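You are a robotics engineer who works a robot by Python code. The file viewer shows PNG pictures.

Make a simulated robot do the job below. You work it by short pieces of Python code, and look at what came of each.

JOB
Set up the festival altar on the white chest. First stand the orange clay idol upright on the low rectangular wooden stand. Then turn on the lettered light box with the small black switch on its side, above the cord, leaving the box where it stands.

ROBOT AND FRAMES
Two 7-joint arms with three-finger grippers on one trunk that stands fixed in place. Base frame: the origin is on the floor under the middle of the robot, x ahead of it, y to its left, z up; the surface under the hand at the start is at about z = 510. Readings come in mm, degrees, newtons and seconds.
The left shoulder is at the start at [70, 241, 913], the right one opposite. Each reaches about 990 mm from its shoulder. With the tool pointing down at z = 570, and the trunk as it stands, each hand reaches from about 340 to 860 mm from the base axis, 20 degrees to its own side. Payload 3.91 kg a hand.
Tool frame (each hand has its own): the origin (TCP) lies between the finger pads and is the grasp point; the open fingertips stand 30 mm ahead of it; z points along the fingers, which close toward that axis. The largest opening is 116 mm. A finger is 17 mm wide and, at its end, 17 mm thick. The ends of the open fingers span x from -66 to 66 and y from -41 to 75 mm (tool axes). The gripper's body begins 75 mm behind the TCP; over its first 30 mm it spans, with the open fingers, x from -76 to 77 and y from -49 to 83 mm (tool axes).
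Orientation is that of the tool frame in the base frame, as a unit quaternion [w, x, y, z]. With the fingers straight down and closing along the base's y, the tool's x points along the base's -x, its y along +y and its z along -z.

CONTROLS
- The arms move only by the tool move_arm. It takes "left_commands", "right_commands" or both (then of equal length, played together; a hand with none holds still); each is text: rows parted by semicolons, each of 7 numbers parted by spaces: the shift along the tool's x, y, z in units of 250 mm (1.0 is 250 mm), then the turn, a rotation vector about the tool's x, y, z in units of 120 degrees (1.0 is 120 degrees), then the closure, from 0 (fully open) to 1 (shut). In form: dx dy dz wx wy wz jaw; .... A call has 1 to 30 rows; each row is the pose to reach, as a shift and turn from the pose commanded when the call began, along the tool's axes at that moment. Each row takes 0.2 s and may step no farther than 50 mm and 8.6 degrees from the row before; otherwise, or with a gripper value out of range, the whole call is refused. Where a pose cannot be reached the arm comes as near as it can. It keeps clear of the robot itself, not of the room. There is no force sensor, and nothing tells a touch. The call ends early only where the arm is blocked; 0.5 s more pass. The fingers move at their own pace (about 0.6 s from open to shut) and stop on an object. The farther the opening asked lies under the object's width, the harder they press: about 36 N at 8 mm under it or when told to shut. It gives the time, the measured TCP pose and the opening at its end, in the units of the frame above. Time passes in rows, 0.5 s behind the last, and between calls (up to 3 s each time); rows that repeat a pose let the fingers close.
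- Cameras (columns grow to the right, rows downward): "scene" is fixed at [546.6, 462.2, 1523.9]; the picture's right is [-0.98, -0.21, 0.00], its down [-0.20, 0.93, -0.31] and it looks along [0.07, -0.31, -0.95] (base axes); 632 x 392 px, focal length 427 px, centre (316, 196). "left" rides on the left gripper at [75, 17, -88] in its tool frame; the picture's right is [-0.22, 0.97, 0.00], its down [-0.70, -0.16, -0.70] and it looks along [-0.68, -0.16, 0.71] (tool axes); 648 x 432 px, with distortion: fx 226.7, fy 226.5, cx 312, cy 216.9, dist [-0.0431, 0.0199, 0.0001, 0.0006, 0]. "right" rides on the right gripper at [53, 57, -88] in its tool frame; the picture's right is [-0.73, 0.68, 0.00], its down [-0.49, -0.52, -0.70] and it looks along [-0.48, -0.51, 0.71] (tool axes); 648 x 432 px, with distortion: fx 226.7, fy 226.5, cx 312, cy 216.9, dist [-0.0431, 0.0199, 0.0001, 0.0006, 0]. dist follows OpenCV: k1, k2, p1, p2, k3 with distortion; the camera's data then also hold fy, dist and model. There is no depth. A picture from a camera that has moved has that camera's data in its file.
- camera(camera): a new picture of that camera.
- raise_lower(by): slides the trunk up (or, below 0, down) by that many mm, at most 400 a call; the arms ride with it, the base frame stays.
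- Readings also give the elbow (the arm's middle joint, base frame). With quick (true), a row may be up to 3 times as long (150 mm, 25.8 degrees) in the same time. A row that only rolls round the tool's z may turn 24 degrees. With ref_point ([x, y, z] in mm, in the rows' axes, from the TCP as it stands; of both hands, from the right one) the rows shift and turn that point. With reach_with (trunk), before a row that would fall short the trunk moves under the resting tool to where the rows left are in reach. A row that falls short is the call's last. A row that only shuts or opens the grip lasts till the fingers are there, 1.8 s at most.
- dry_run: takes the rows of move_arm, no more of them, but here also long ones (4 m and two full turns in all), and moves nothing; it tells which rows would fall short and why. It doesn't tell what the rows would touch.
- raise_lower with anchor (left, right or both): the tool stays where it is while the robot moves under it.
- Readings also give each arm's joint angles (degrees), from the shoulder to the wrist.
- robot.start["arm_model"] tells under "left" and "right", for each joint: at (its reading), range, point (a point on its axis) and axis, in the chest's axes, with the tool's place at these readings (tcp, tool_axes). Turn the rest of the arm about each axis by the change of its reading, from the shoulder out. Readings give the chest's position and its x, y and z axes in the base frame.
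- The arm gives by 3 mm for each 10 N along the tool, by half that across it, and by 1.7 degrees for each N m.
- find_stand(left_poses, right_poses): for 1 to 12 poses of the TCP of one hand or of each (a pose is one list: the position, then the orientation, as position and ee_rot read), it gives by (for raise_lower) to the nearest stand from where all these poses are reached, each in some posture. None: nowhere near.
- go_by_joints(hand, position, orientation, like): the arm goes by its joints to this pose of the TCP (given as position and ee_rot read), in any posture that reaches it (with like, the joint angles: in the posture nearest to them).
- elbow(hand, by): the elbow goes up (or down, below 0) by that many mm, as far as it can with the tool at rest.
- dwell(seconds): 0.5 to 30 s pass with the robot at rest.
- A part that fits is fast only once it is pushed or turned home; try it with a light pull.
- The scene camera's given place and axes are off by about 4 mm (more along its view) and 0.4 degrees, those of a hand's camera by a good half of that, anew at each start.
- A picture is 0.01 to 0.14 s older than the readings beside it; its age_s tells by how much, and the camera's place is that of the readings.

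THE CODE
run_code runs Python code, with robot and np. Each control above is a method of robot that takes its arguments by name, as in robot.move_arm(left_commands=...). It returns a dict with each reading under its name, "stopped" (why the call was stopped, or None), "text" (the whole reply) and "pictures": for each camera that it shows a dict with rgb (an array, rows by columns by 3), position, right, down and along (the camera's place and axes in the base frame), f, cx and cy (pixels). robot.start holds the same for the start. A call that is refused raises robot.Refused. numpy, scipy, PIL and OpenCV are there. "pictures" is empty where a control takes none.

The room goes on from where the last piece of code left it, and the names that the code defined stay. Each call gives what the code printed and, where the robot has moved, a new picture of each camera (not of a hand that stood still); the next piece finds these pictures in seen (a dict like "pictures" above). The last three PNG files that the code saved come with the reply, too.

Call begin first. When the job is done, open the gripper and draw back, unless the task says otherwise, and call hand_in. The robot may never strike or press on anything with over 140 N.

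Request:
begin()

```text
The code runs in /workdir/runs/start0.
t: 0.0
left_position: [506.8, 369.8, 807.0]
left_ee_rot: [-0.001, 0.0, 1.0, 0.001]
left_width: 116.1
left_joint angles: [165.7, 7.7, -14.0, 114.3, 10.6, -58.3, 3.3]
left_elbow: [193.6, 298.0, 1259.8]
right_position: [705.2, -90.0, 803.6]
right_ee_rot: [0.0, 0.0, 1.0, 0.0]
right_width: 116.1
right_joint angles: [137.3, -8.8, 10.3, 70.3, 21.4, -78.0, 35.8]
right_elbow: [339.3, -180.2, 1159.6]
trunk travel left (down, up): [-450.0, 390.0]
chest position: [4.4, 1.3, 913.2]
chest axes: [[1.0, 0.0004, -0.004], [-0.0004, 1.0, -0.001], [0.004, 0.001, 1.0]]
at 0 s; pictures: scene, right, left
```

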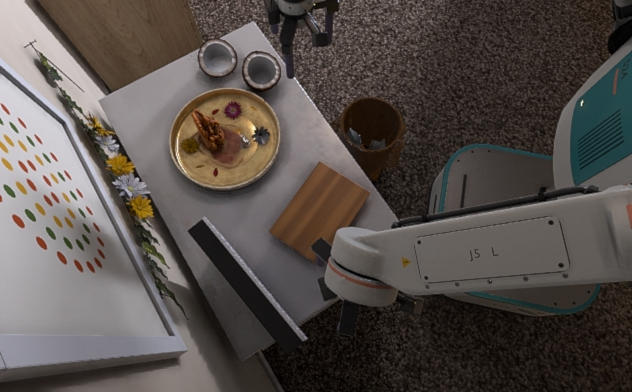

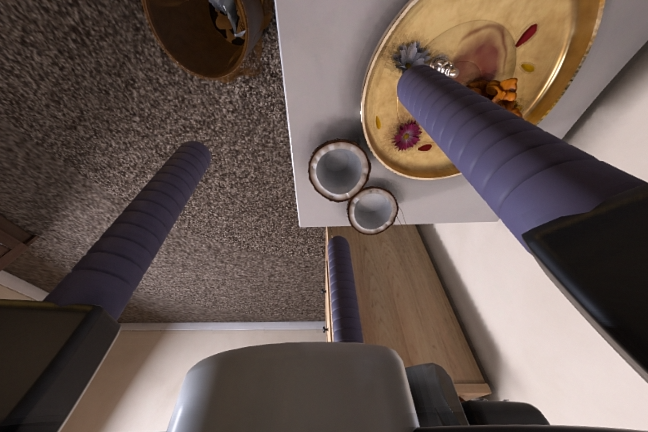

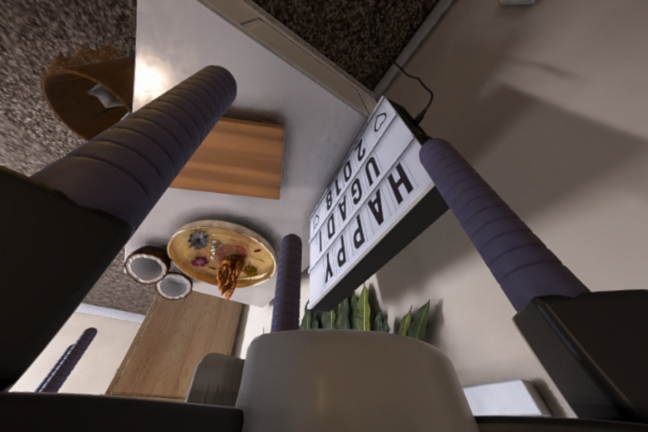

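```python
from PIL import Image
import cv2
print(robot.start.keys())
for k,v in robot.start['pictures'].items():
    print(k,{a:b for a,b in v.items() if a!='rgb'})
print(robot.start['arm_model'])
def crop(p,box,s=4,name='c.png'):
    im=Image.fromarray(p['rgb']).crop(box)
    im=im.resize((im.width*s,im.height*s),Image.BICUBIC); im.save(name)
P0=robot.start['pictures']
crop(P0['scene'],(90,10,410,370),3,'a.png')
crop(P0['right'],(290,0,620,240),4,'b.png')
crop(P0['left'],(110,40,460,340),3,'c.png')
```

```text
dict_keys(['stopped', 'text', 't', 'left_position', 'left_ee_rot', 'left_width', 'left_joint angles', 'left_elbow', 'right_position', 'right_ee_rot', 'right_width', 'right_joint angles', 'right_elbow', 'trunk travel left (down, up)', 'chest position', 'chest axes', 'pictures', 'arm_model'])
scene {'position': array([ 546.6,  462.2, 1523.9]), 'right': array([-0.9767, -0.2145,  0.    ]), 'down': array([-0.2036,  0.9271, -0.3146]), 'along': array([ 0.0675, -0.3073, -0.9492]), 'f': 426.8, 'cx': 316.0, 'cy': 196.0, 'age_s': 0.036}
right {'position': array([652. , -33.9, 890.6]), 'right': array([ 0.7321,  0.6812, -0.0017]), 'down': array([ 0.4878, -0.5224,  0.6994]), 'along': array([ 0.4756, -0.5128, -0.7147]), 'f': 226.7, 'cx': 312.0, 'cy': 216.9, 'fy': 226.5, 'dist': array([-0.0431,  0.0199,  0.0001,  0.0006,  0.    ]), 'model': 'radial', 'age_s': 0.024}
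left {'position': array([433. , 388.8, 893.9]), 'right': array([ 0.2224,  0.975 , -0.001 ]), 'down': array([ 0.6974, -0.1584,  0.6989]), 'along': array([ 0.6813, -0.1562, -0.7152]), 'f': 226.7, 'cx': 312.0, 'cy': 216.9, 'fy': 226.5, 'dist': array([-0.0431,  0.0199,  0.0001,  0.0006,  0.    ]), 'model': 'radial', 'age_s': 0.039}
{'left': {'at': [165.69, 7.71, -13.98, 114.26, 10.65, -58.31, 3.31], 'range': [[-66.0, 170.0], [-23.0, 147.0], [-147.0, 147.0], [2.0, 144.0], [-164.0, 164.0], [-164.0, 164.0], [-172.0, 172.0]], 'point': [[66.3, 164.2, 0.8], [66.3, 240.1, 0.9], [93.1, 254.9, 107.6], [185.9, 297.3, 348.0], [299.4, 324.8, 293.2], [498.7, 368.2, 123.9], [499.1, 368.3, 68.9]], 'axis': [[0.0, -1.0, -0.001], [-0.97, -0.0002, 0.2433], [-0.2411, -0.1333, -0.9613], [-0.2659, 0.9617, -0.0667], [-0.7519, -0.1636, 0.6386], [-0.0533, -0.8651, 0.4988], [-0.007, -0.0012, 1.0]], 'slides': [False, False, False, False, False, False, False], 'tcp': [500.3, 368.5, -101.1], 'tool_axes': [[-1.0, -0.0003, -0.007], [-0.0003, 1.0, 0.0012], [0.007, 0.0012, -1.0]]}, 'right': {'at': [137.27, -8.77, 10.26, 70.32, 21.35, -78.01, 35.76], 'range': [[-66.0, 170.0], [-23.0, 147.0], [-147.0, 147.0], [2.0, 144.0], [-164.0, 164.0], [-164.0, 164.0], [-172.0, 172.0]], 'point': [[66.3, -165.9, 0.5], [66.3, -241.9, 0.4], [140.5, -225.0, 81.3], [336.5, -180.0, 247.9], [460.3, -150.1, 227.9], [696.5, -92.5, 122.1], [696.9, -92.4, 67.1]], 'axis': [[0.0, -1.0, -0.001], [0.7372, 0.0006, -0.6756], [0.6677, 0.1517, 0.7288], [-0.2326, 0.9725, 0.0107], [0.8907, 0.2174, -0.3992], [0.51, -0.7018, -0.4974], [0.0073, 0.0013, -1.0]], 'slides': [False, False, False, False, False, False, False], 'tcp': [698.1, -92.2, -102.9], 'tool_axes': [[-1.0, -0.0003, -0.0073], [-0.0003, 1.0, 0.0013], [0.0073, 0.0013, -1.0]]}}
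at 0 s; pictures: a.png, b.png, c.png
```

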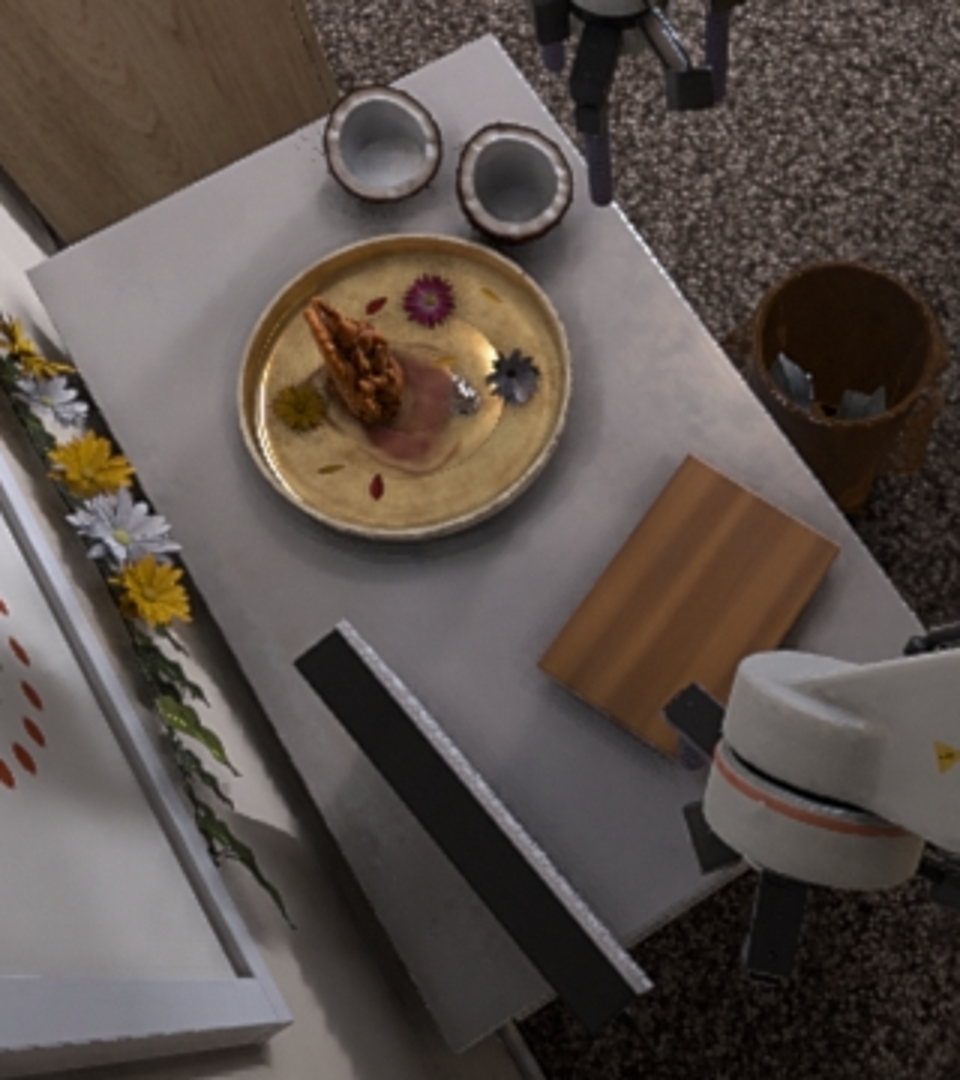

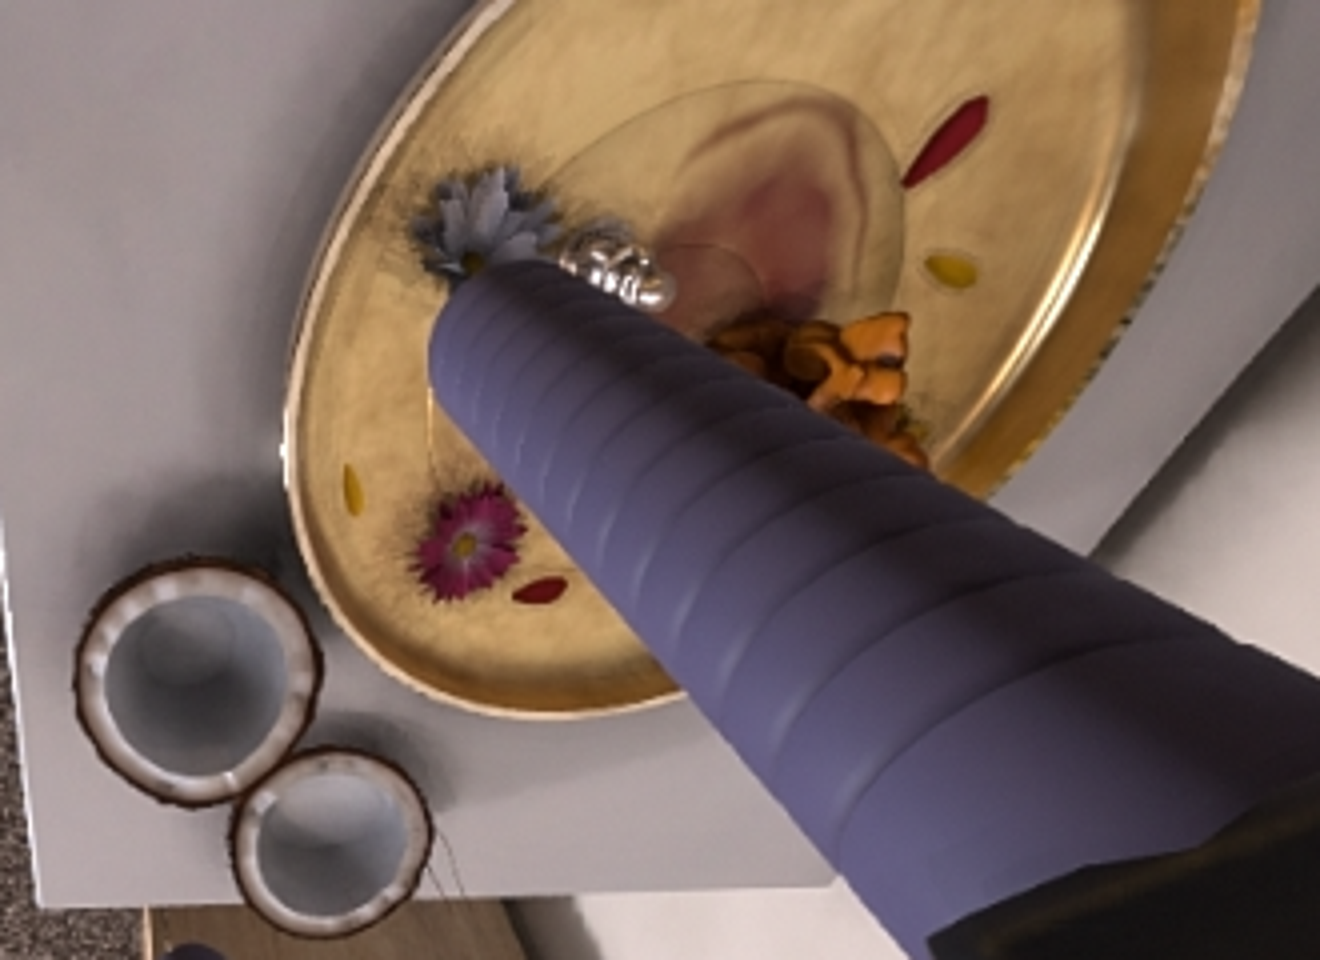

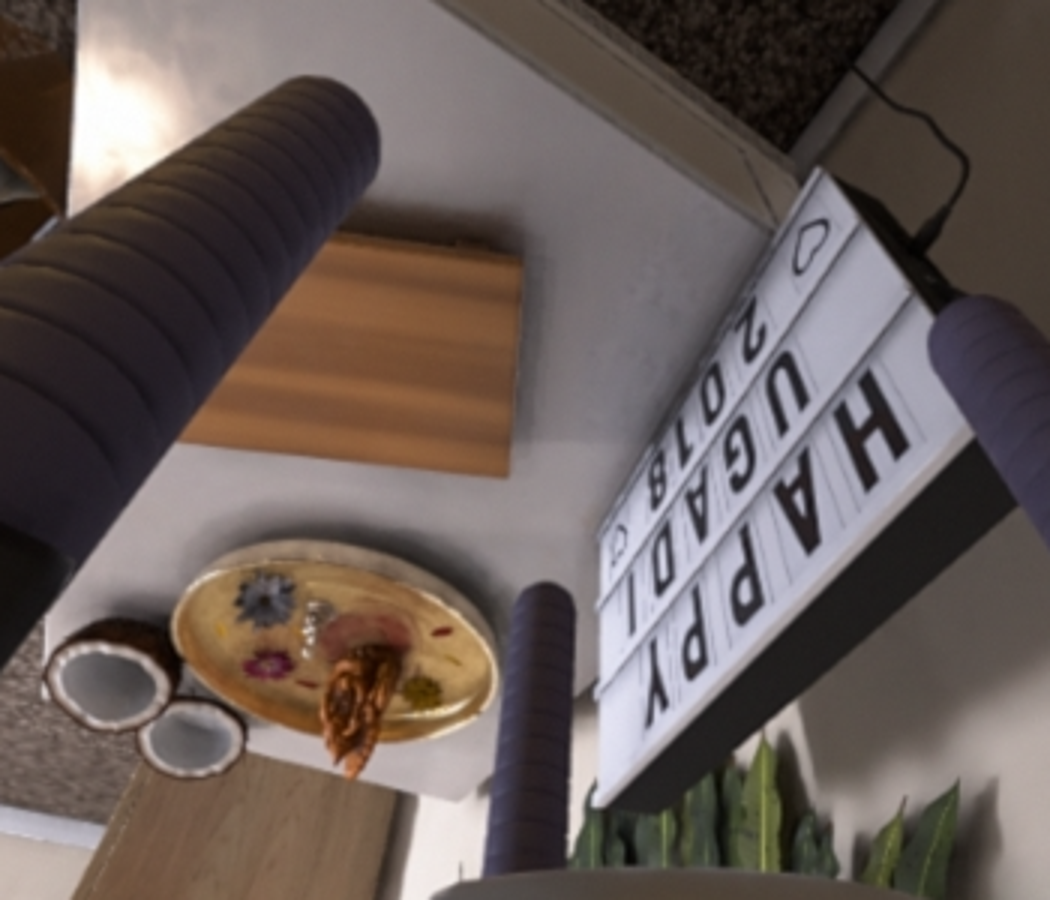

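```python
from scipy.spatial.transform import Rotation as Rot
def ray(p,u,v):
    if 'dist' in p:
        K=np.array([[p['f'],0,p['cx']],[0,p['fy'],p['cy']],[0,0,1]])
        xy=cv2.undistortPointsIter(np.array([[[u,v]]],float),K,np.array(p['dist']),None,None,(cv2.TERM_CRITERIA_COUNT|cv2.TERM_CRITERIA_EPS,100,1e-9))[0,0]
    else: xy=((u-p['cx'])/p['f'],(v-p['cy'])/p['f'])
    d=p['along']+xy[0]*p['right']+xy[1]*p['down']
    return np.array(p['position'],float),d/np.linalg.norm(d)
def proj(p,X):
    X=np.array(X,float)-p['position']
    x=X@p['right']/(X@p['along']); y=X@p['down']/(X@p['along'])
    if 'dist' in p:
        k1,k2,p1,p2,k3=p['dist']; r=x*x+y*y; f=1+k1*r+k2*r*r+k3*r**3
        x,y=x*f+2*p1*x*y+p2*(r+2*x*x), y*f+p1*(r+2*y*y)+2*p2*x*y
        return np.array([p['cx']+p['f']*x,p['cy']+p['fy']*y])
    return np.array([p['cx']+p['f']*x,p['cy']+p['f']*y])
def onz(p,u,v,z):
    o,d=ray(p,u,v); return o+d*(z-o[2])/d[2]
def tri(*obs):
    A=np.zeros((3,3));b=np.zeros(3);rs=[]
    for p,u,v in obs:
        o,d=ray(p,u,v);M=np.eye(3)-np.outer(d,d);A+=M;b+=M@o;rs.append((o,M))
    X=np.linalg.solve(A,b)
    return X.round(1),[round(float(np.linalg.norm(M@(X-o))),1) for o,M in rs]
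np.set_printoptions(suppress=True,precision=2)
S,L,R=P0['scene'],P0['left'],P0['right']
def s(x,y): return (S,90+x/3,10+y/3)
def l(x,y): return (L,110+x/3,40+y/3)
def r(x,y): return (R,290+x/4,y/4)
print('idol tip',tri(s(315,298),l(352,778)))
print('stand corner',tri(s(540,665),l(508,477)))
print('box top far front',tri(s(345,620),l(592,808)))
print('coconut1',tri(s(514,182),l(108,682),r(198,680)))
print('coconut2',tri(s(382,142),l(192,738),r(332,842)))
print('pink',tri(s(429,299),l(268,663),r(465,545)))
print('chest corner',tri(s(490,35),r(38,905)))
for n,q in dict(c1=(490,35),c2=(27,270),c3=(458,1052),c4=(920,630)).items(): print(n,onz(*s(*q),510))
for q in [(690,455),(840,548),(540,665),(672,755)]: print('stand',onz(*s(*q),535))
for q in [(345,620),(294,662),(653,987),(598,1030)]: print('box',onz(*s(*q),725))
```

```text
idol tip (array([944.5,  27.8, 619.4]), [10.1, 10.1])
stand corner (array([703.9, 256.6, 542.3]), [2.4, 2.4])
box top far front (array([803.6, 293.9, 729.3]), [1.9, 1.9])
coconut1 (array([ 828.8, -155. ,  565.7]), [0.2, 1.6, 1.7])
coconut2 (array([ 963.7, -181.6,  544.6]), [2.8, 3.6, 1.1])
pink (array([884.6, -48.1, 523.1]), [1.7, 2.8, 1.6])
chest corner (array([ 917.3, -365.1,  490. ]), [2.2, 2.2])
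c1 [ 909.9  -346.37  510.  ]
c2 [1250.53   -7.3   510.  ]
c3 [695.07 544.83 510.  ]
c4 [411.8  152.11 510.  ]
stand [626.58  51.3  535.  ]
stand [489.69 105.31 535.  ]
stand [704.49 252.65 535.  ]
stand [587.   299.97 535.  ]
box [804.76 291.04 725.  ]
box [828.44 324.78 725.  ]
box [560.5  467.89 725.  ]
box [586.7 498.1 725. ]
at 0 s; pictures: none, as the robot has not moved
```

```python
def q2R(q): return Rot.from_quat([q[1],q[2],q[3],q[0]])
def R2q(R_): 
    q=R_.as_quat(); return [float(q[3]),float(q[0]),float(q[1]),float(q[2])]
st=dict(robot.start)
cmd={h:(np.array(st[h+'_position'],float),q2R(st[h+'_ee_rot'])) for h in('left','right')}
jaw={'left':0.0,'right':0.0}
DOWN=q2R([0,0,1,0])
def Rz(a): return Rot.from_euler('z',a,degrees=True)
def mkrows(h,wps,step=35,astep=7,j=None):
    p0,R0=cmd[h]; rows=[]; pp,Rp=p0,R0; jj=jaw[h] if j is None else j
    for p,R_ in wps:
        p=np.array(p,float); R_=Rp if R_ is None else R_
        rv=(Rp.inv()*R_).as_rotvec()
        n=max(1,int(np.ceil(max(np.linalg.norm(p-pp)/step,np.degrees(np.linalg.norm(rv))/astep)-1e-6)))
        for i in range(1,n+1):
            pi=pp+(p-pp)*i/n; Ri=Rp*Rot.from_rotvec(rv*i/n)
            rows.append((pi,Ri,jj))
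        pp,Rp=p,R_
    return rows
def fmt(h,rows):
    p0,R0=cmd[h]
    return '; '.join(' '.join('%.5f'%x for x in [*(R0.inv().apply(p-p0)/250),*(np.degrees((R0.inv()*R_).as_rotvec())/120),j]) for p,R_,j in rows)
def show(res,h):
    print(h,'pos',res[h+'_position'],'rot',res[h+'_ee_rot'],'w',res[h+'_width'],'J',res[h+'_joint angles'],'elb',res[h+'_elbow'],'chest',res['chest position'],'stopped',res['stopped'])
def sync(h,res=None):
    res=res or st
    cmd[h]=(np.array(res[h+'_position'],float),q2R(res[h+'_ee_rot']))
def play(h,rows,verbose=True,**kw):
    global st
    while rows:
        part=rows[:30]
        # keep the turn in one call under 170 degrees
        while np.degrees((cmd[h][1].inv()*part[-1][1]).magnitude())>170: part=part[:-1]
        rows=rows[len(part):]
        res=robot.move_arm(**{h+'_commands':fmt(h,part)},**kw); st=res
        cmd[h]=(part[-1][0],part[-1][1]); jaw[h]=part[-1][2]
        err=np.array(res[h+'_position'])-cmd[h][0]; ae=np.degrees((cmd[h][1].inv()*q2R(res[h+'_ee_rot'])).magnitude())
        if res['stopped'] or np.linalg.norm(err)>8 or ae>4:
            print('!! short',err,ae,res['text']); sync(h,res); return res
    if verbose: show(res,h); print('  err',err,round(ae,2))
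    return res
def move(h,p,R_=None,step=35,astep=7,j=None,**kw): return play(h,mkrows(h,[(p,R_)],step,astep,j),**kw)
def dry(h,wps):
    rows=[(np.array(p,float),R_,jaw[h]) for p,R_ in wps]
    print(robot.dry_run(**{h+'_commands':fmt(h,rows)})['text'])
dry('right',[((735,-50,740),Rz(75)*DOWN)])
dry('left',[((420,520,807),Rz(-20)*DOWN),((420,560,700),Rz(-20)*DOWN)])
```

```text
every row is in reach
every row is in reach
at 0 s; pictures: scene
```

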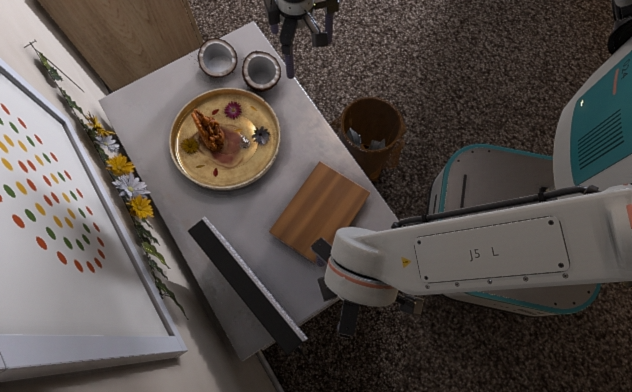

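```python
move('right',(735,-50,740),Rz(75)*DOWN)
play('left',mkrows('left',[((400,520,807),Rz(-20)*DOWN),((400,560,700),Rz(-20)*DOWN)]))
R1=robot.camera(camera='right')['pictures']['right'];L1=robot.camera(camera='left')['pictures']['left'];S1=robot.camera(camera='scene')['pictures']['scene']
```

```text
right pos [733.4, -50.9, 741.4] rot [0.001, -0.606, 0.795, 0.002] w 116.1 J [124.1, -3.6, 25.1, 60.8, 2.1, -78.6, -26.7] elb [393.6, -205.1, 1093.4] chest [4.5, 1.3, 913.2] stopped None
  err [-1.6 -0.9  1.4] 0.45
left pos [399.2, 557.3, 699.0] rot [0.0, 0.172, 0.985, -0.001] w 116.1 J [156.8, 16.2, -41.9, 116.7, 18.2, -41.3, -59.6] elb [228.7, 367.1, 1223.0] chest [4.4, 1.7, 913.0] stopped None
  err [-0.8 -2.7 -1. ] 0.22
at 6 s; pictures: scene, right, left
```

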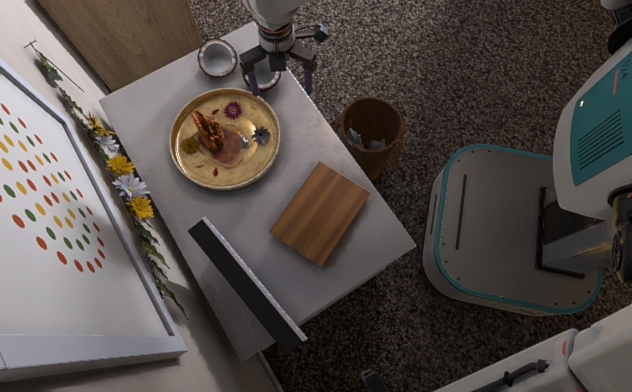

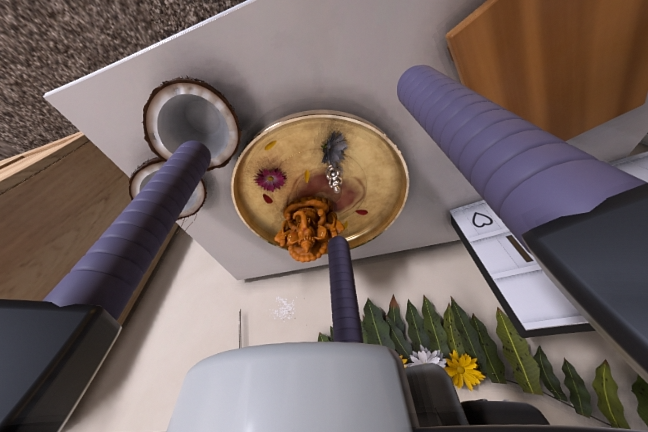

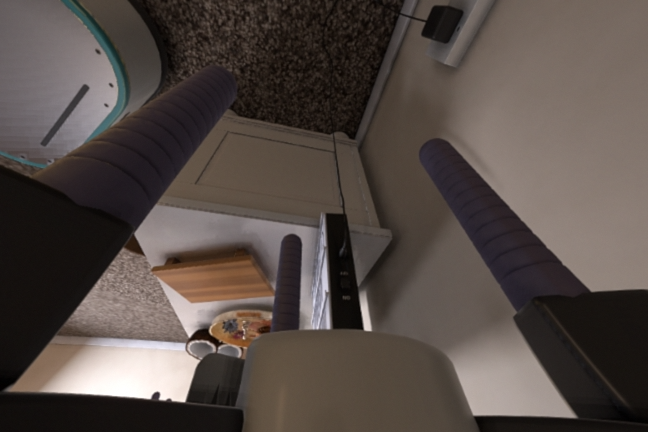

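```python
def crop(p,box,s=4,name='c.png',rot=False,gain=1.0,gamma=1.0,marks=()):
    a=p['rgb'].astype(float)/255
    a=np.clip((a*gain),0,1)**gamma
    im=Image.fromarray((a*255).astype(np.uint8)).crop(box)
    im=im.resize((im.width*s,im.height*s),Image.BICUBIC)
    a=np.array(im)
    for m in marks:
        u,v=proj(p,m); cv2.circle(a,(int((u+.5-box[0])*s),int((v+.5-box[1])*s)),3,(0,255,0),-1)
    im=Image.fromarray(a)
    if rot: im=im.rotate(180)
    im.save(name)
crop(R1,(250,140,370,280),8,'a.png',gamma=0.8)
crop(L1,(290,190,400,335),8,'b.png',gamma=0.55)
crop(S1,(170,90,280,180),10,'c.png',gamma=0.8)
```

```text
at 6 s; pictures: a.png, b.png, c.png
```

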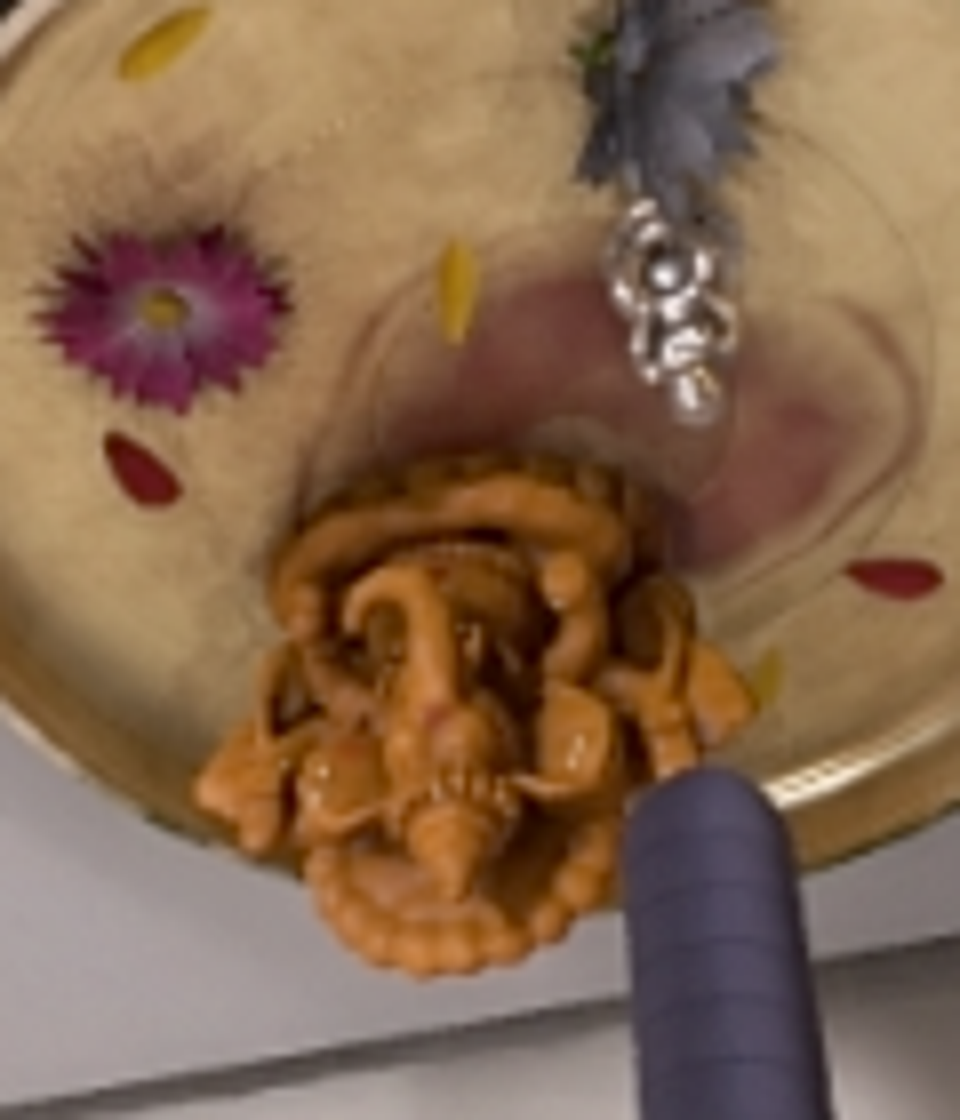

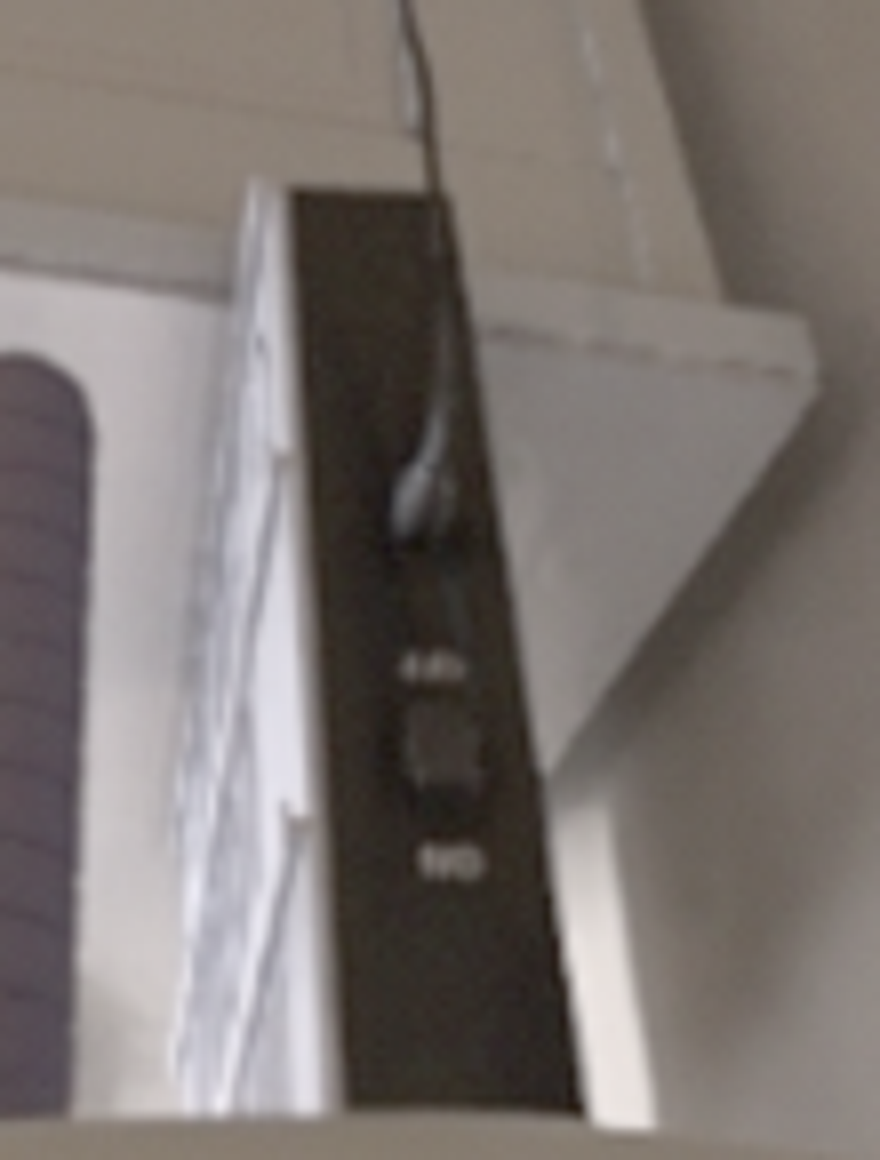

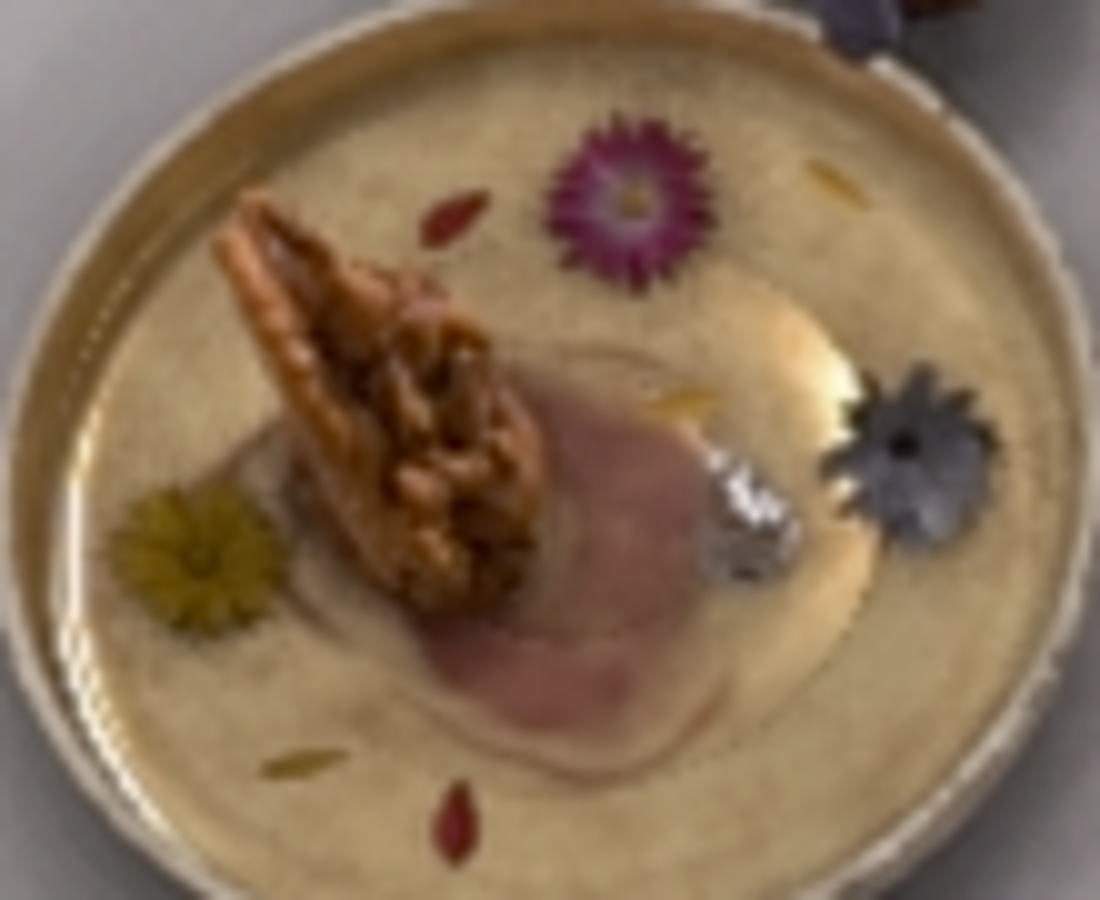

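```python
def frame(az,tilt,roll): return Rz(az)*Rot.from_euler('y',-tilt,degrees=True)*Rz(roll)*DOWN
def pic(c): return robot.camera(camera=c)['pictures'][c]
def r1(x,y): return (R1,250+x/8-.5,140+y/8-.5)
def s1(x,y): return (S1,170+x/10-.5,90+y/10-.5)
print('pink',tri(r1(165,308),s1(632,200),r(465,545)))
print('red petal',tri(r1(895,578),s1(457,825),r(948,140)))
print('red petal2',tri(r1(142,470),s1(455,218),r(540,590)))
print('silver top',tri(r1(695,400),s1(715,462),r(655,292)))
print('halo top',tri(r1(430,965),s1(232,245)))
print('arm tip',tri(r1(750,705),r(905,318)))
print(frame(20,45,47).as_matrix())
dry('right',[((790,-15,690),frame(20,35,47))])
print(robot.find_stand(right_poses=[[905,25,600]+R2q(frame(18,t,30)) for t in (35,)])['text'])
print(robot.find_stand(right_poses=[[905,25,600]+R2q(frame(18,t,30)) for t in (25,)])['text'])
print(robot.find_stand(left_poses=[[905,25,600]+R2q(frame(-14,t,30)) for t in (25,)])['text'])
```

```text
pink (array([883.7, -49.1, 523.2]), [0.5, 1.4, 0.9])
red petal (array([879.1, 129.9, 519.2]), [0.4, 1.5, 1.6])
red petal2 (array([930.9, -37.4, 516.7]), [0.2, 0.9, 1.0])
silver top (array([828.5,  38.5, 564.6]), [0.3, 2.2, 1.9])
halo top (array([936.9,  36.4, 624.2]), [3.7, 3.7])
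arm tip (array([887.2,  88. , 570.8]), [0.2, 0.2])
[[-0.2  -0.72  0.66]
 [-0.85  0.46  0.24]
 [-0.48 -0.52 -0.71]]
every row is in reach
by: None
by: None
by: None
at 6 s; pictures: scene
```

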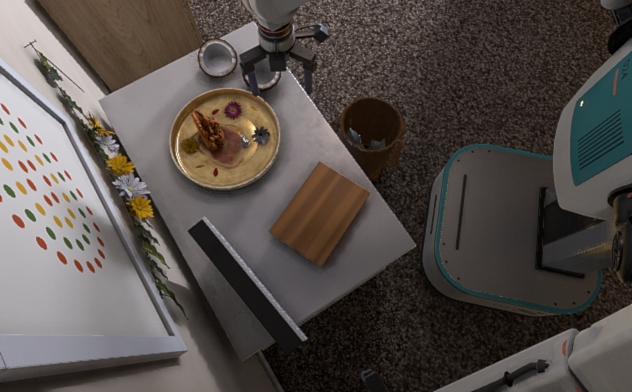

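```python
for h,az in (('right',18),('left',-14)):
    for t in (30,35,40,45,50,60,75,90):
        print(h,t,robot.find_stand(**{h+'_poses':[[910,35,590]+R2q(frame(az,t,30))]})['text'])
move('right',(790,-15,690),frame(20,35,47))
R2=pic('right')
crop(R2,(230,60,390,220),6,'a.png',rot=False,gamma=0.8)
```

```text
right 30 by: None
right 35 by: None
right 40 by: None
right 45 by: -200.0
right 50 by: -100.0
right 60 by: -200.0
right 75 by: -200.0
right 90 by: -300.0
left 30 by: None
left 35 by: None
left 40 by: -100.0
left 45 by: -100.0
left 50 by: -100.0
left 60 by: -200.0
left 75 by: -200.0
left 90 by: -300.0
right pos [787.4, -17.4, 690.7] rot [0.293, -0.527, 0.795, -0.069] w 116.1 J [128.3, -7.5, 16.7, 80.9, -17.1, -15.0, -30.9] elb [376.9, -183.0, 1116.2] chest [2.7, 2.0, 911.9] stopped None
  err [-2.6 -2.4  0.7] 0.17
at 8 s; pictures: scene, right, a.png
```

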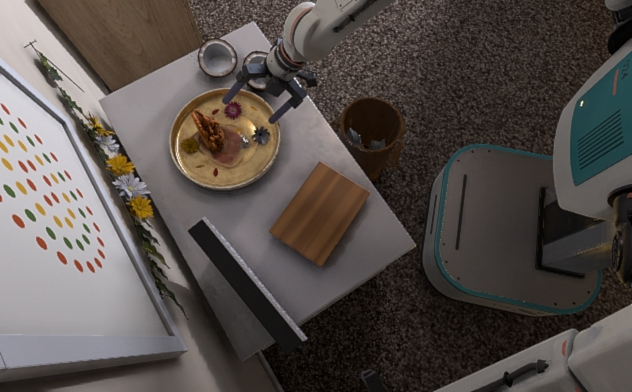

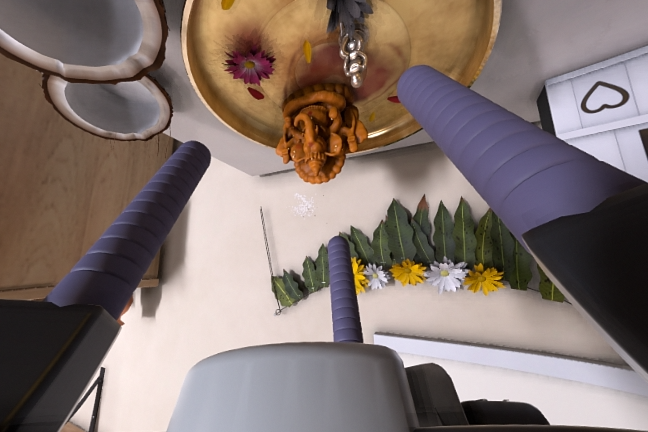

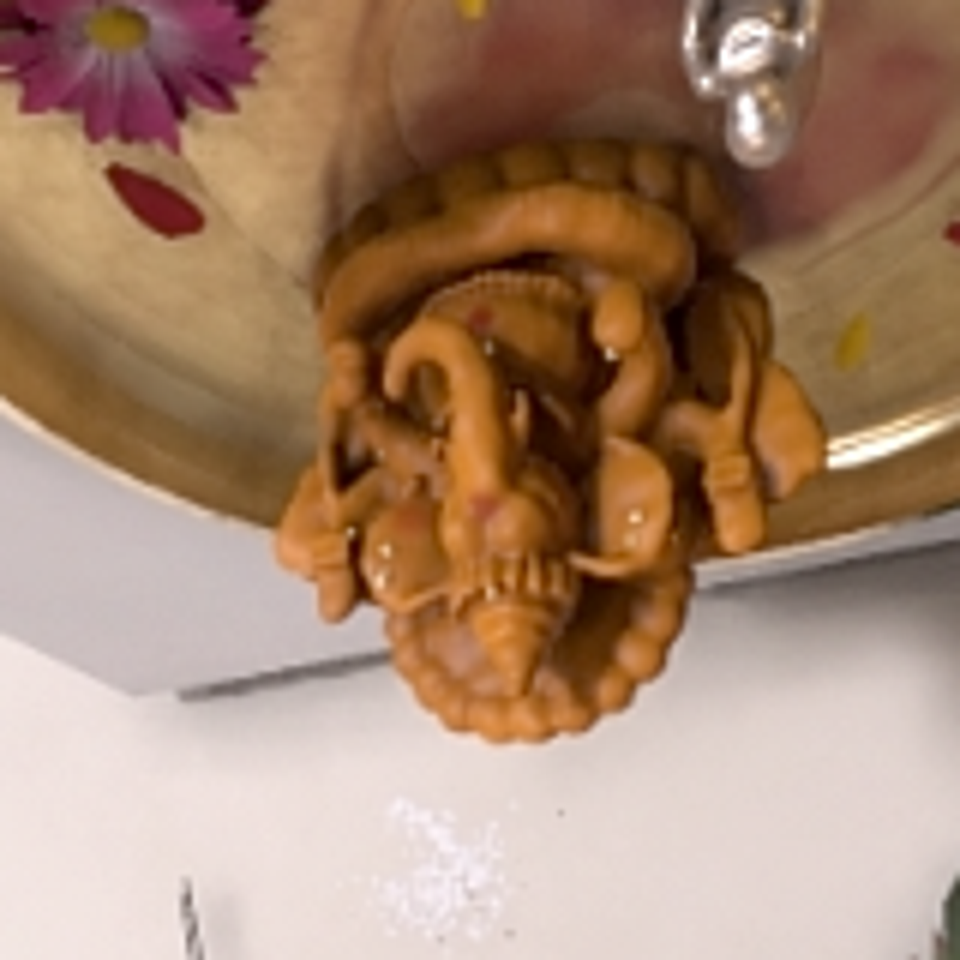

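```python
wps=[((790,-40,740),frame(15,40,60)),((920,-70,725),frame(10,50,150))]
dry('right',wps)
play('right',mkrows('right',wps))
R3=pic('right')
print(R3['position'],proj(R3,(915,35,580)))
u,v=proj(R3,(915,35,575)).astype(int)
crop(R3,(u-80,v-80,u+80,v+80),6,'a.png',gamma=0.8)
```

```text
every row is in reach
right pos [917.7, -72.3, 723.9] rot [-0.142, 0.893, -0.157, 0.398] w 116.1 J [116.3, -1.2, 20.7, 60.6, -62.1, -15.1, -94.7] elb [415.9, -222.3, 1048.2] chest [3.0, 1.7, 911.9] stopped None
  err [-2.3 -2.3 -1.1] 0.31
[ 875.  -155.7  796. ] [371.68 224.56]
at 11 s; pictures: scene, right, a.png
```

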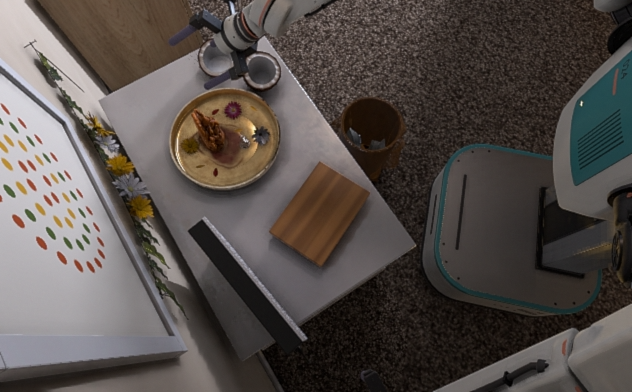

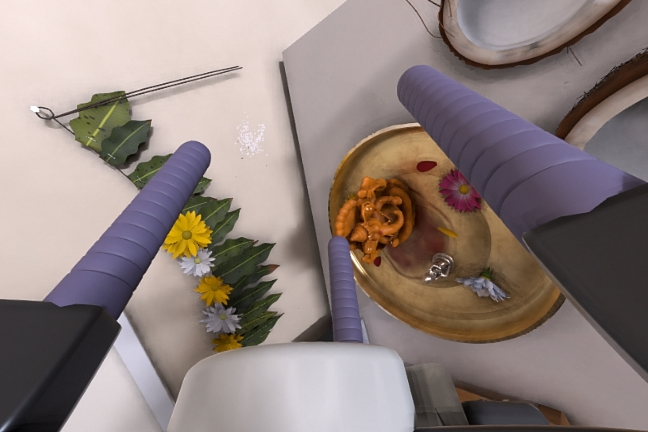

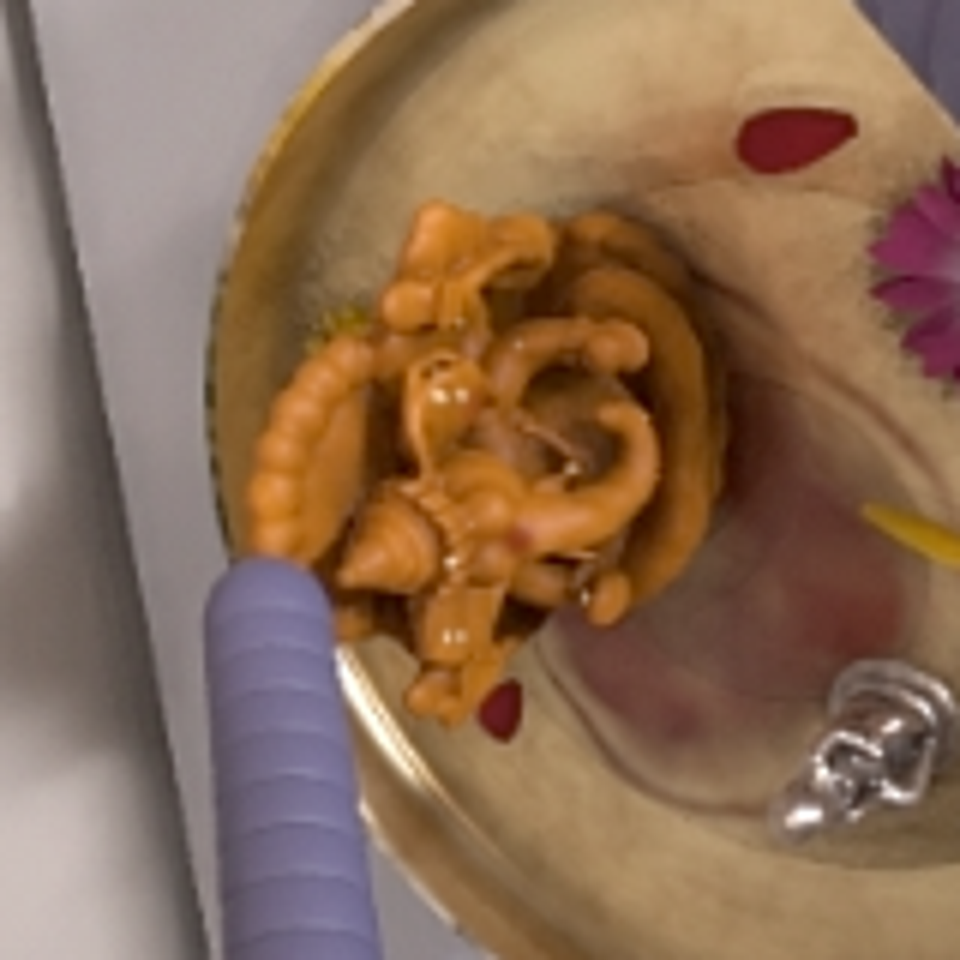

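```python
print(u,v)
def r2(x,y): return (R2,230+x/6-.5,60+y/6-.5)
u3,v3=u,v
def r3(x,y): return (R3,u3-80+x/6-.5,v3-80+y/6-.5)
pts={}
for n,o in dict(pink=[r1(165,308),r2(118,28),s1(632,200)],redpetal=[r1(142,470),r2(157,200),r3(795,138)],
  dot=[r1(436,716),r2(485,508),r3(520,541)],crown=[r1(455,897),r2(518,695),r3(342,578)],
  handR=[r1(565,578),r2(617,315),r3(608,598)],handL=[r1(300,612),r2(345,362),r3(622,345)],
  upL=[r1(258,830),r2(335,600),r3(405,305)],upR=[r2(738,530),r3(428,692)],
  trunktip=[r1(355,615),r2(398,385),r3(612,413)],silver=[r1(695,400),r2(757,135),r3(800,818)],
  axeL=[r1(203,790),r2(283,545),r3(435,210)],earL=[r1(320,780),r2(385,565),r3(450,395)],earR=[r1(575,750),r2(635,520),r3(455,637)],
  halotop=[r1(440,960),r2(515,725),r3(278,545)]).items():
    X,e=tri(*o);pts[n]=X;print(n,X,e)
```

```text
374 223
pink [883.7 -49.1 525. ] [1.5, 0.9, 0.7]
redpetal [927.3 -38.  522. ] [0.8, 0.6, 0.2]
dot [898.9  21.7 593.3] [0.9, 0.8, 0.2]
crown [912.5  33.3 623.6] [1.2, 0.7, 0.6]
handR [881.7  41.6 560.5] [0.5, 0.1, 0.5]
handL [917.4  -1.1 557.5] [0.7, 0.4, 0.4]
upL [945.9   4.3 593.8] [0.8, 1.0, 0.3]
upR [889.3  69.2 594. ] [0.8, 0.8]
trunktip [908.    7.  564.9] [1.4, 1.4, 0.4]
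silver [826.9  37.5 567.4] [0.5, 1.2, 0.8]
axeL [958.5  -4.6 577.1] [1.0, 0.5, 0.5]
earL [927.5  10.3 593.1] [1.7, 1.1, 0.7]
earR [893.7  49.9 594.2] [0.9, 0.3, 0.7]
halotop [925.7  37.6 626.5] [1.2, 1.1, 1.0]
at 11 s; pictures: none, as the robot has not moved
```

```python
play('right',mkrows('right',[((790,-100,760),frame(15,40,60)),((700,-190,740),frame(40,30,47))]))
def grip(h,j,n=1):
    return play(h,[(cmd[h][0],cmd[h][1],j)]*n,verbose=False)
G=[]
for j in (0.25,0.5,0.75,1.0):
    res=grip('right',j); p=pic('right'); G.append((j,res['right_width'],p,res)); print(j,res['right_width'])
grip('right',0)
im=np.vstack([np.hstack([G[0][2]['rgb'],G[1][2]['rgb']]),np.hstack([G[2][2]['rgb'],G[3][2]['rgb']])])
Image.fromarray(im).save('a.png')
```

```text
right pos [697.8, -191.9, 740.9] rot [0.258, -0.665, 0.7, -0.015] w 116.1 J [138.9, 29.4, 22.7, 99.6, -27.1, -30.2, -58.4] elb [306.9, -410.3, 1139.9] chest [3.9, 0.8, 912.3] stopped None
  err [-2.2 -1.9  0.9] 0.11
0.25 87.1
0.5 57.8
0.75 28.7
1.0 8.3
at 24 s; pictures: scene, right, a.png
```

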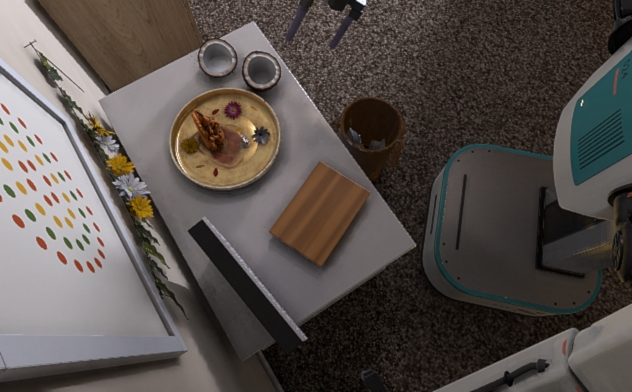

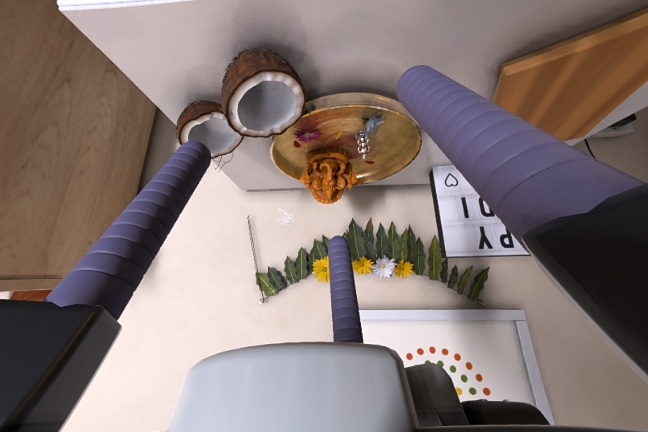

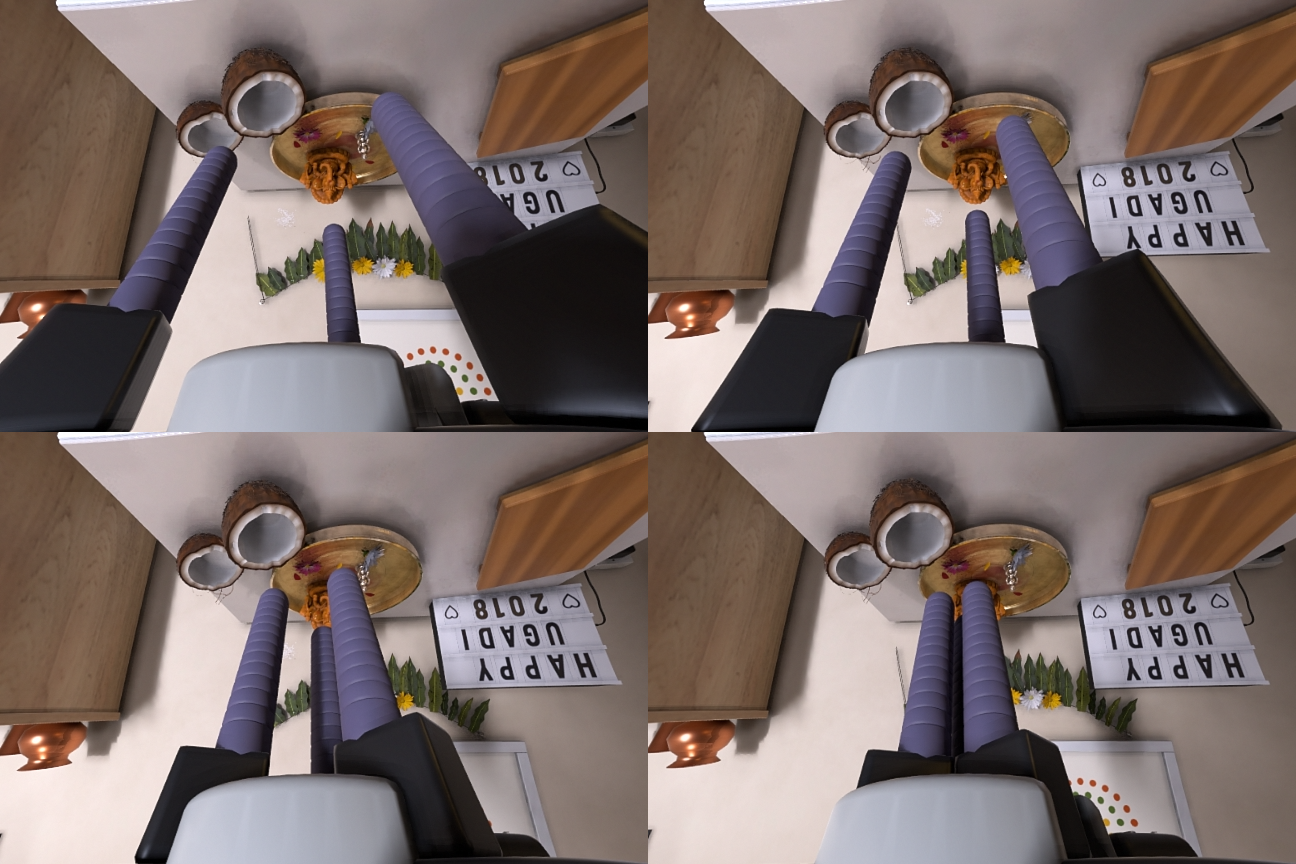

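```python
def fingers(p,R_,w,zs=(21.5,)):
    out=[]
    for a in (90,210,330):
        rr=w/2+8.5
        for z in zs: out.append(np.array(p)+R_.apply([rr*np.cos(np.radians(a)),rr*np.sin(np.radians(a)),z]))
    return out
def drawsph(a,p,X,rad,sc=1,off=(0,0),col=(0,255,0)):
    d=X-p['position'];D=np.linalg.norm(d);d/=D
    e1=np.cross(d,[0.1,0.2,1]);e1/=np.linalg.norm(e1);e2=np.cross(d,e1)
    pl=[(proj(p,X+rad*(np.cos(t)*e1+np.sin(t)*e2))+.5-off)*sc for t in np.linspace(0,6.283,30)]
    cv2.polylines(a,[np.array(pl).round().astype(np.int32)],True,col,1)
ims=[]
for j,w,p,res in G:
    a=np.array(Image.fromarray(p['rgb']).crop((180,70,480,340)).resize((600,540),Image.BICUBIC))
    for X in fingers(res['right_position'],q2R(res['right_ee_rot']),w,(21.5,0,-40)): drawsph(a,p,X,8.5,2,np.array((180,70)))
    ims.append(a)
Image.fromarray(np.vstack([np.hstack(ims[:2]),np.hstack(ims[2:])])).save('a.png')
R4=G[1][2]
```

```text
at 24 s; pictures: a.png
```

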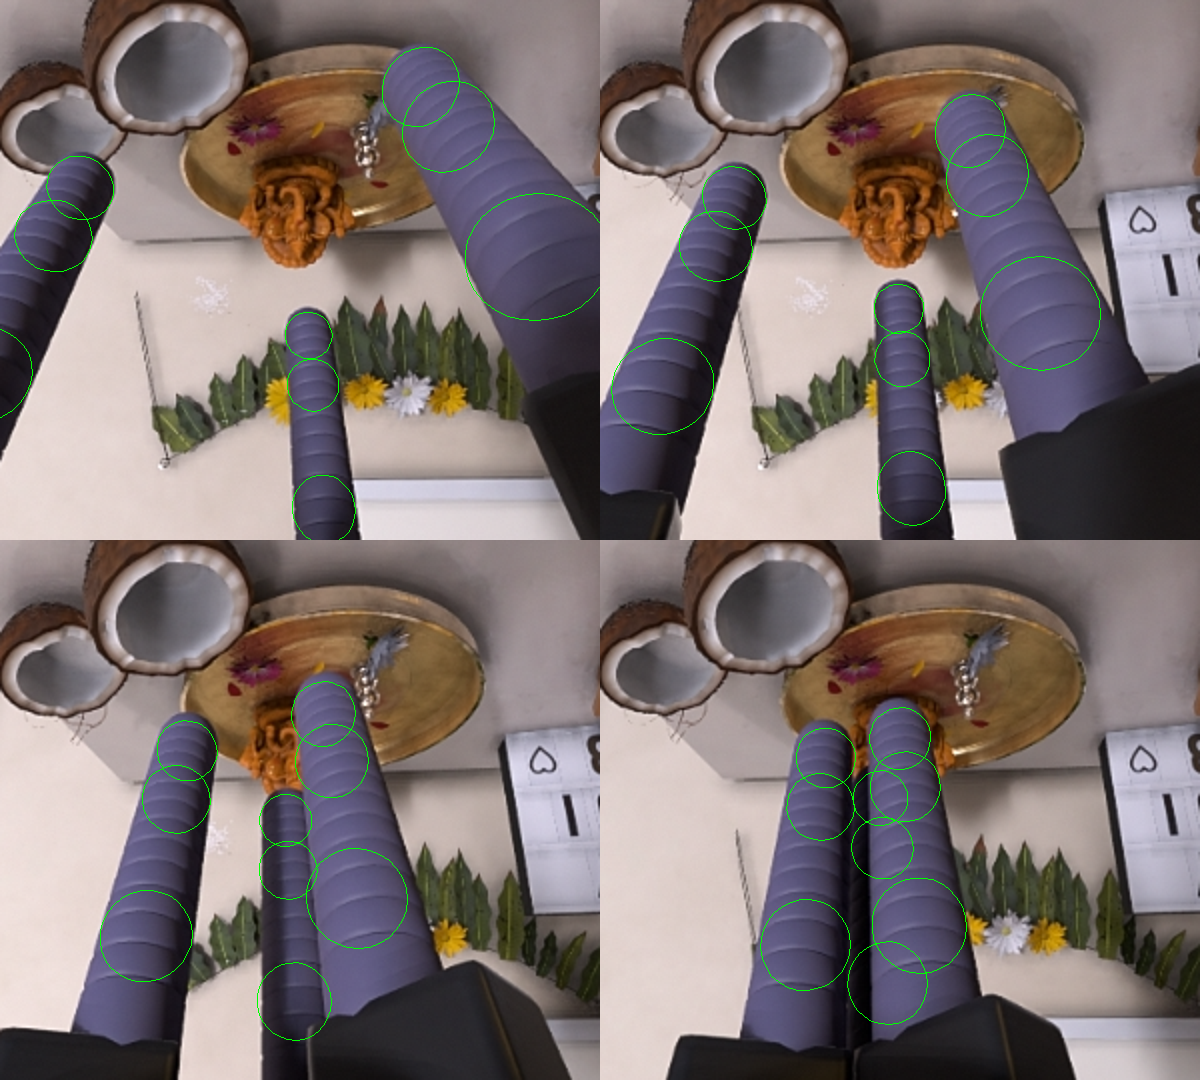

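```python
AZ=-49.5
for roll in (-60,-120,60):
    print(roll)
    dry('left',[((400,520,800),Rz(-20)*DOWN),((520,250,800),frame(AZ,10,0)),((700,170,780),frame(AZ,35,roll/2)),((860,90,720),frame(AZ,50,roll)),((914,33,690),frame(AZ,50,roll))])
for t in (40,45,50,55,60,70):
    print(t,robot.find_stand(left_poses=[[920,28,580]+R2q(frame(AZ,t,180))])['text'])
print(robot.start['arm_model']['left']['range'])
```

```text
-60
every row is in reach
-120
every row is in reach
60
every row is in reach
40 by: None
45 by: None
50 by: None
55 by: None
60 by: None
70 by: -200.0
[[-66.0, 170.0], [-23.0, 147.0], [-147.0, 147.0], [2.0, 144.0], [-164.0, 164.0], [-164.0, 164.0], [-172.0, 172.0]]
at 24 s; pictures: scene
```

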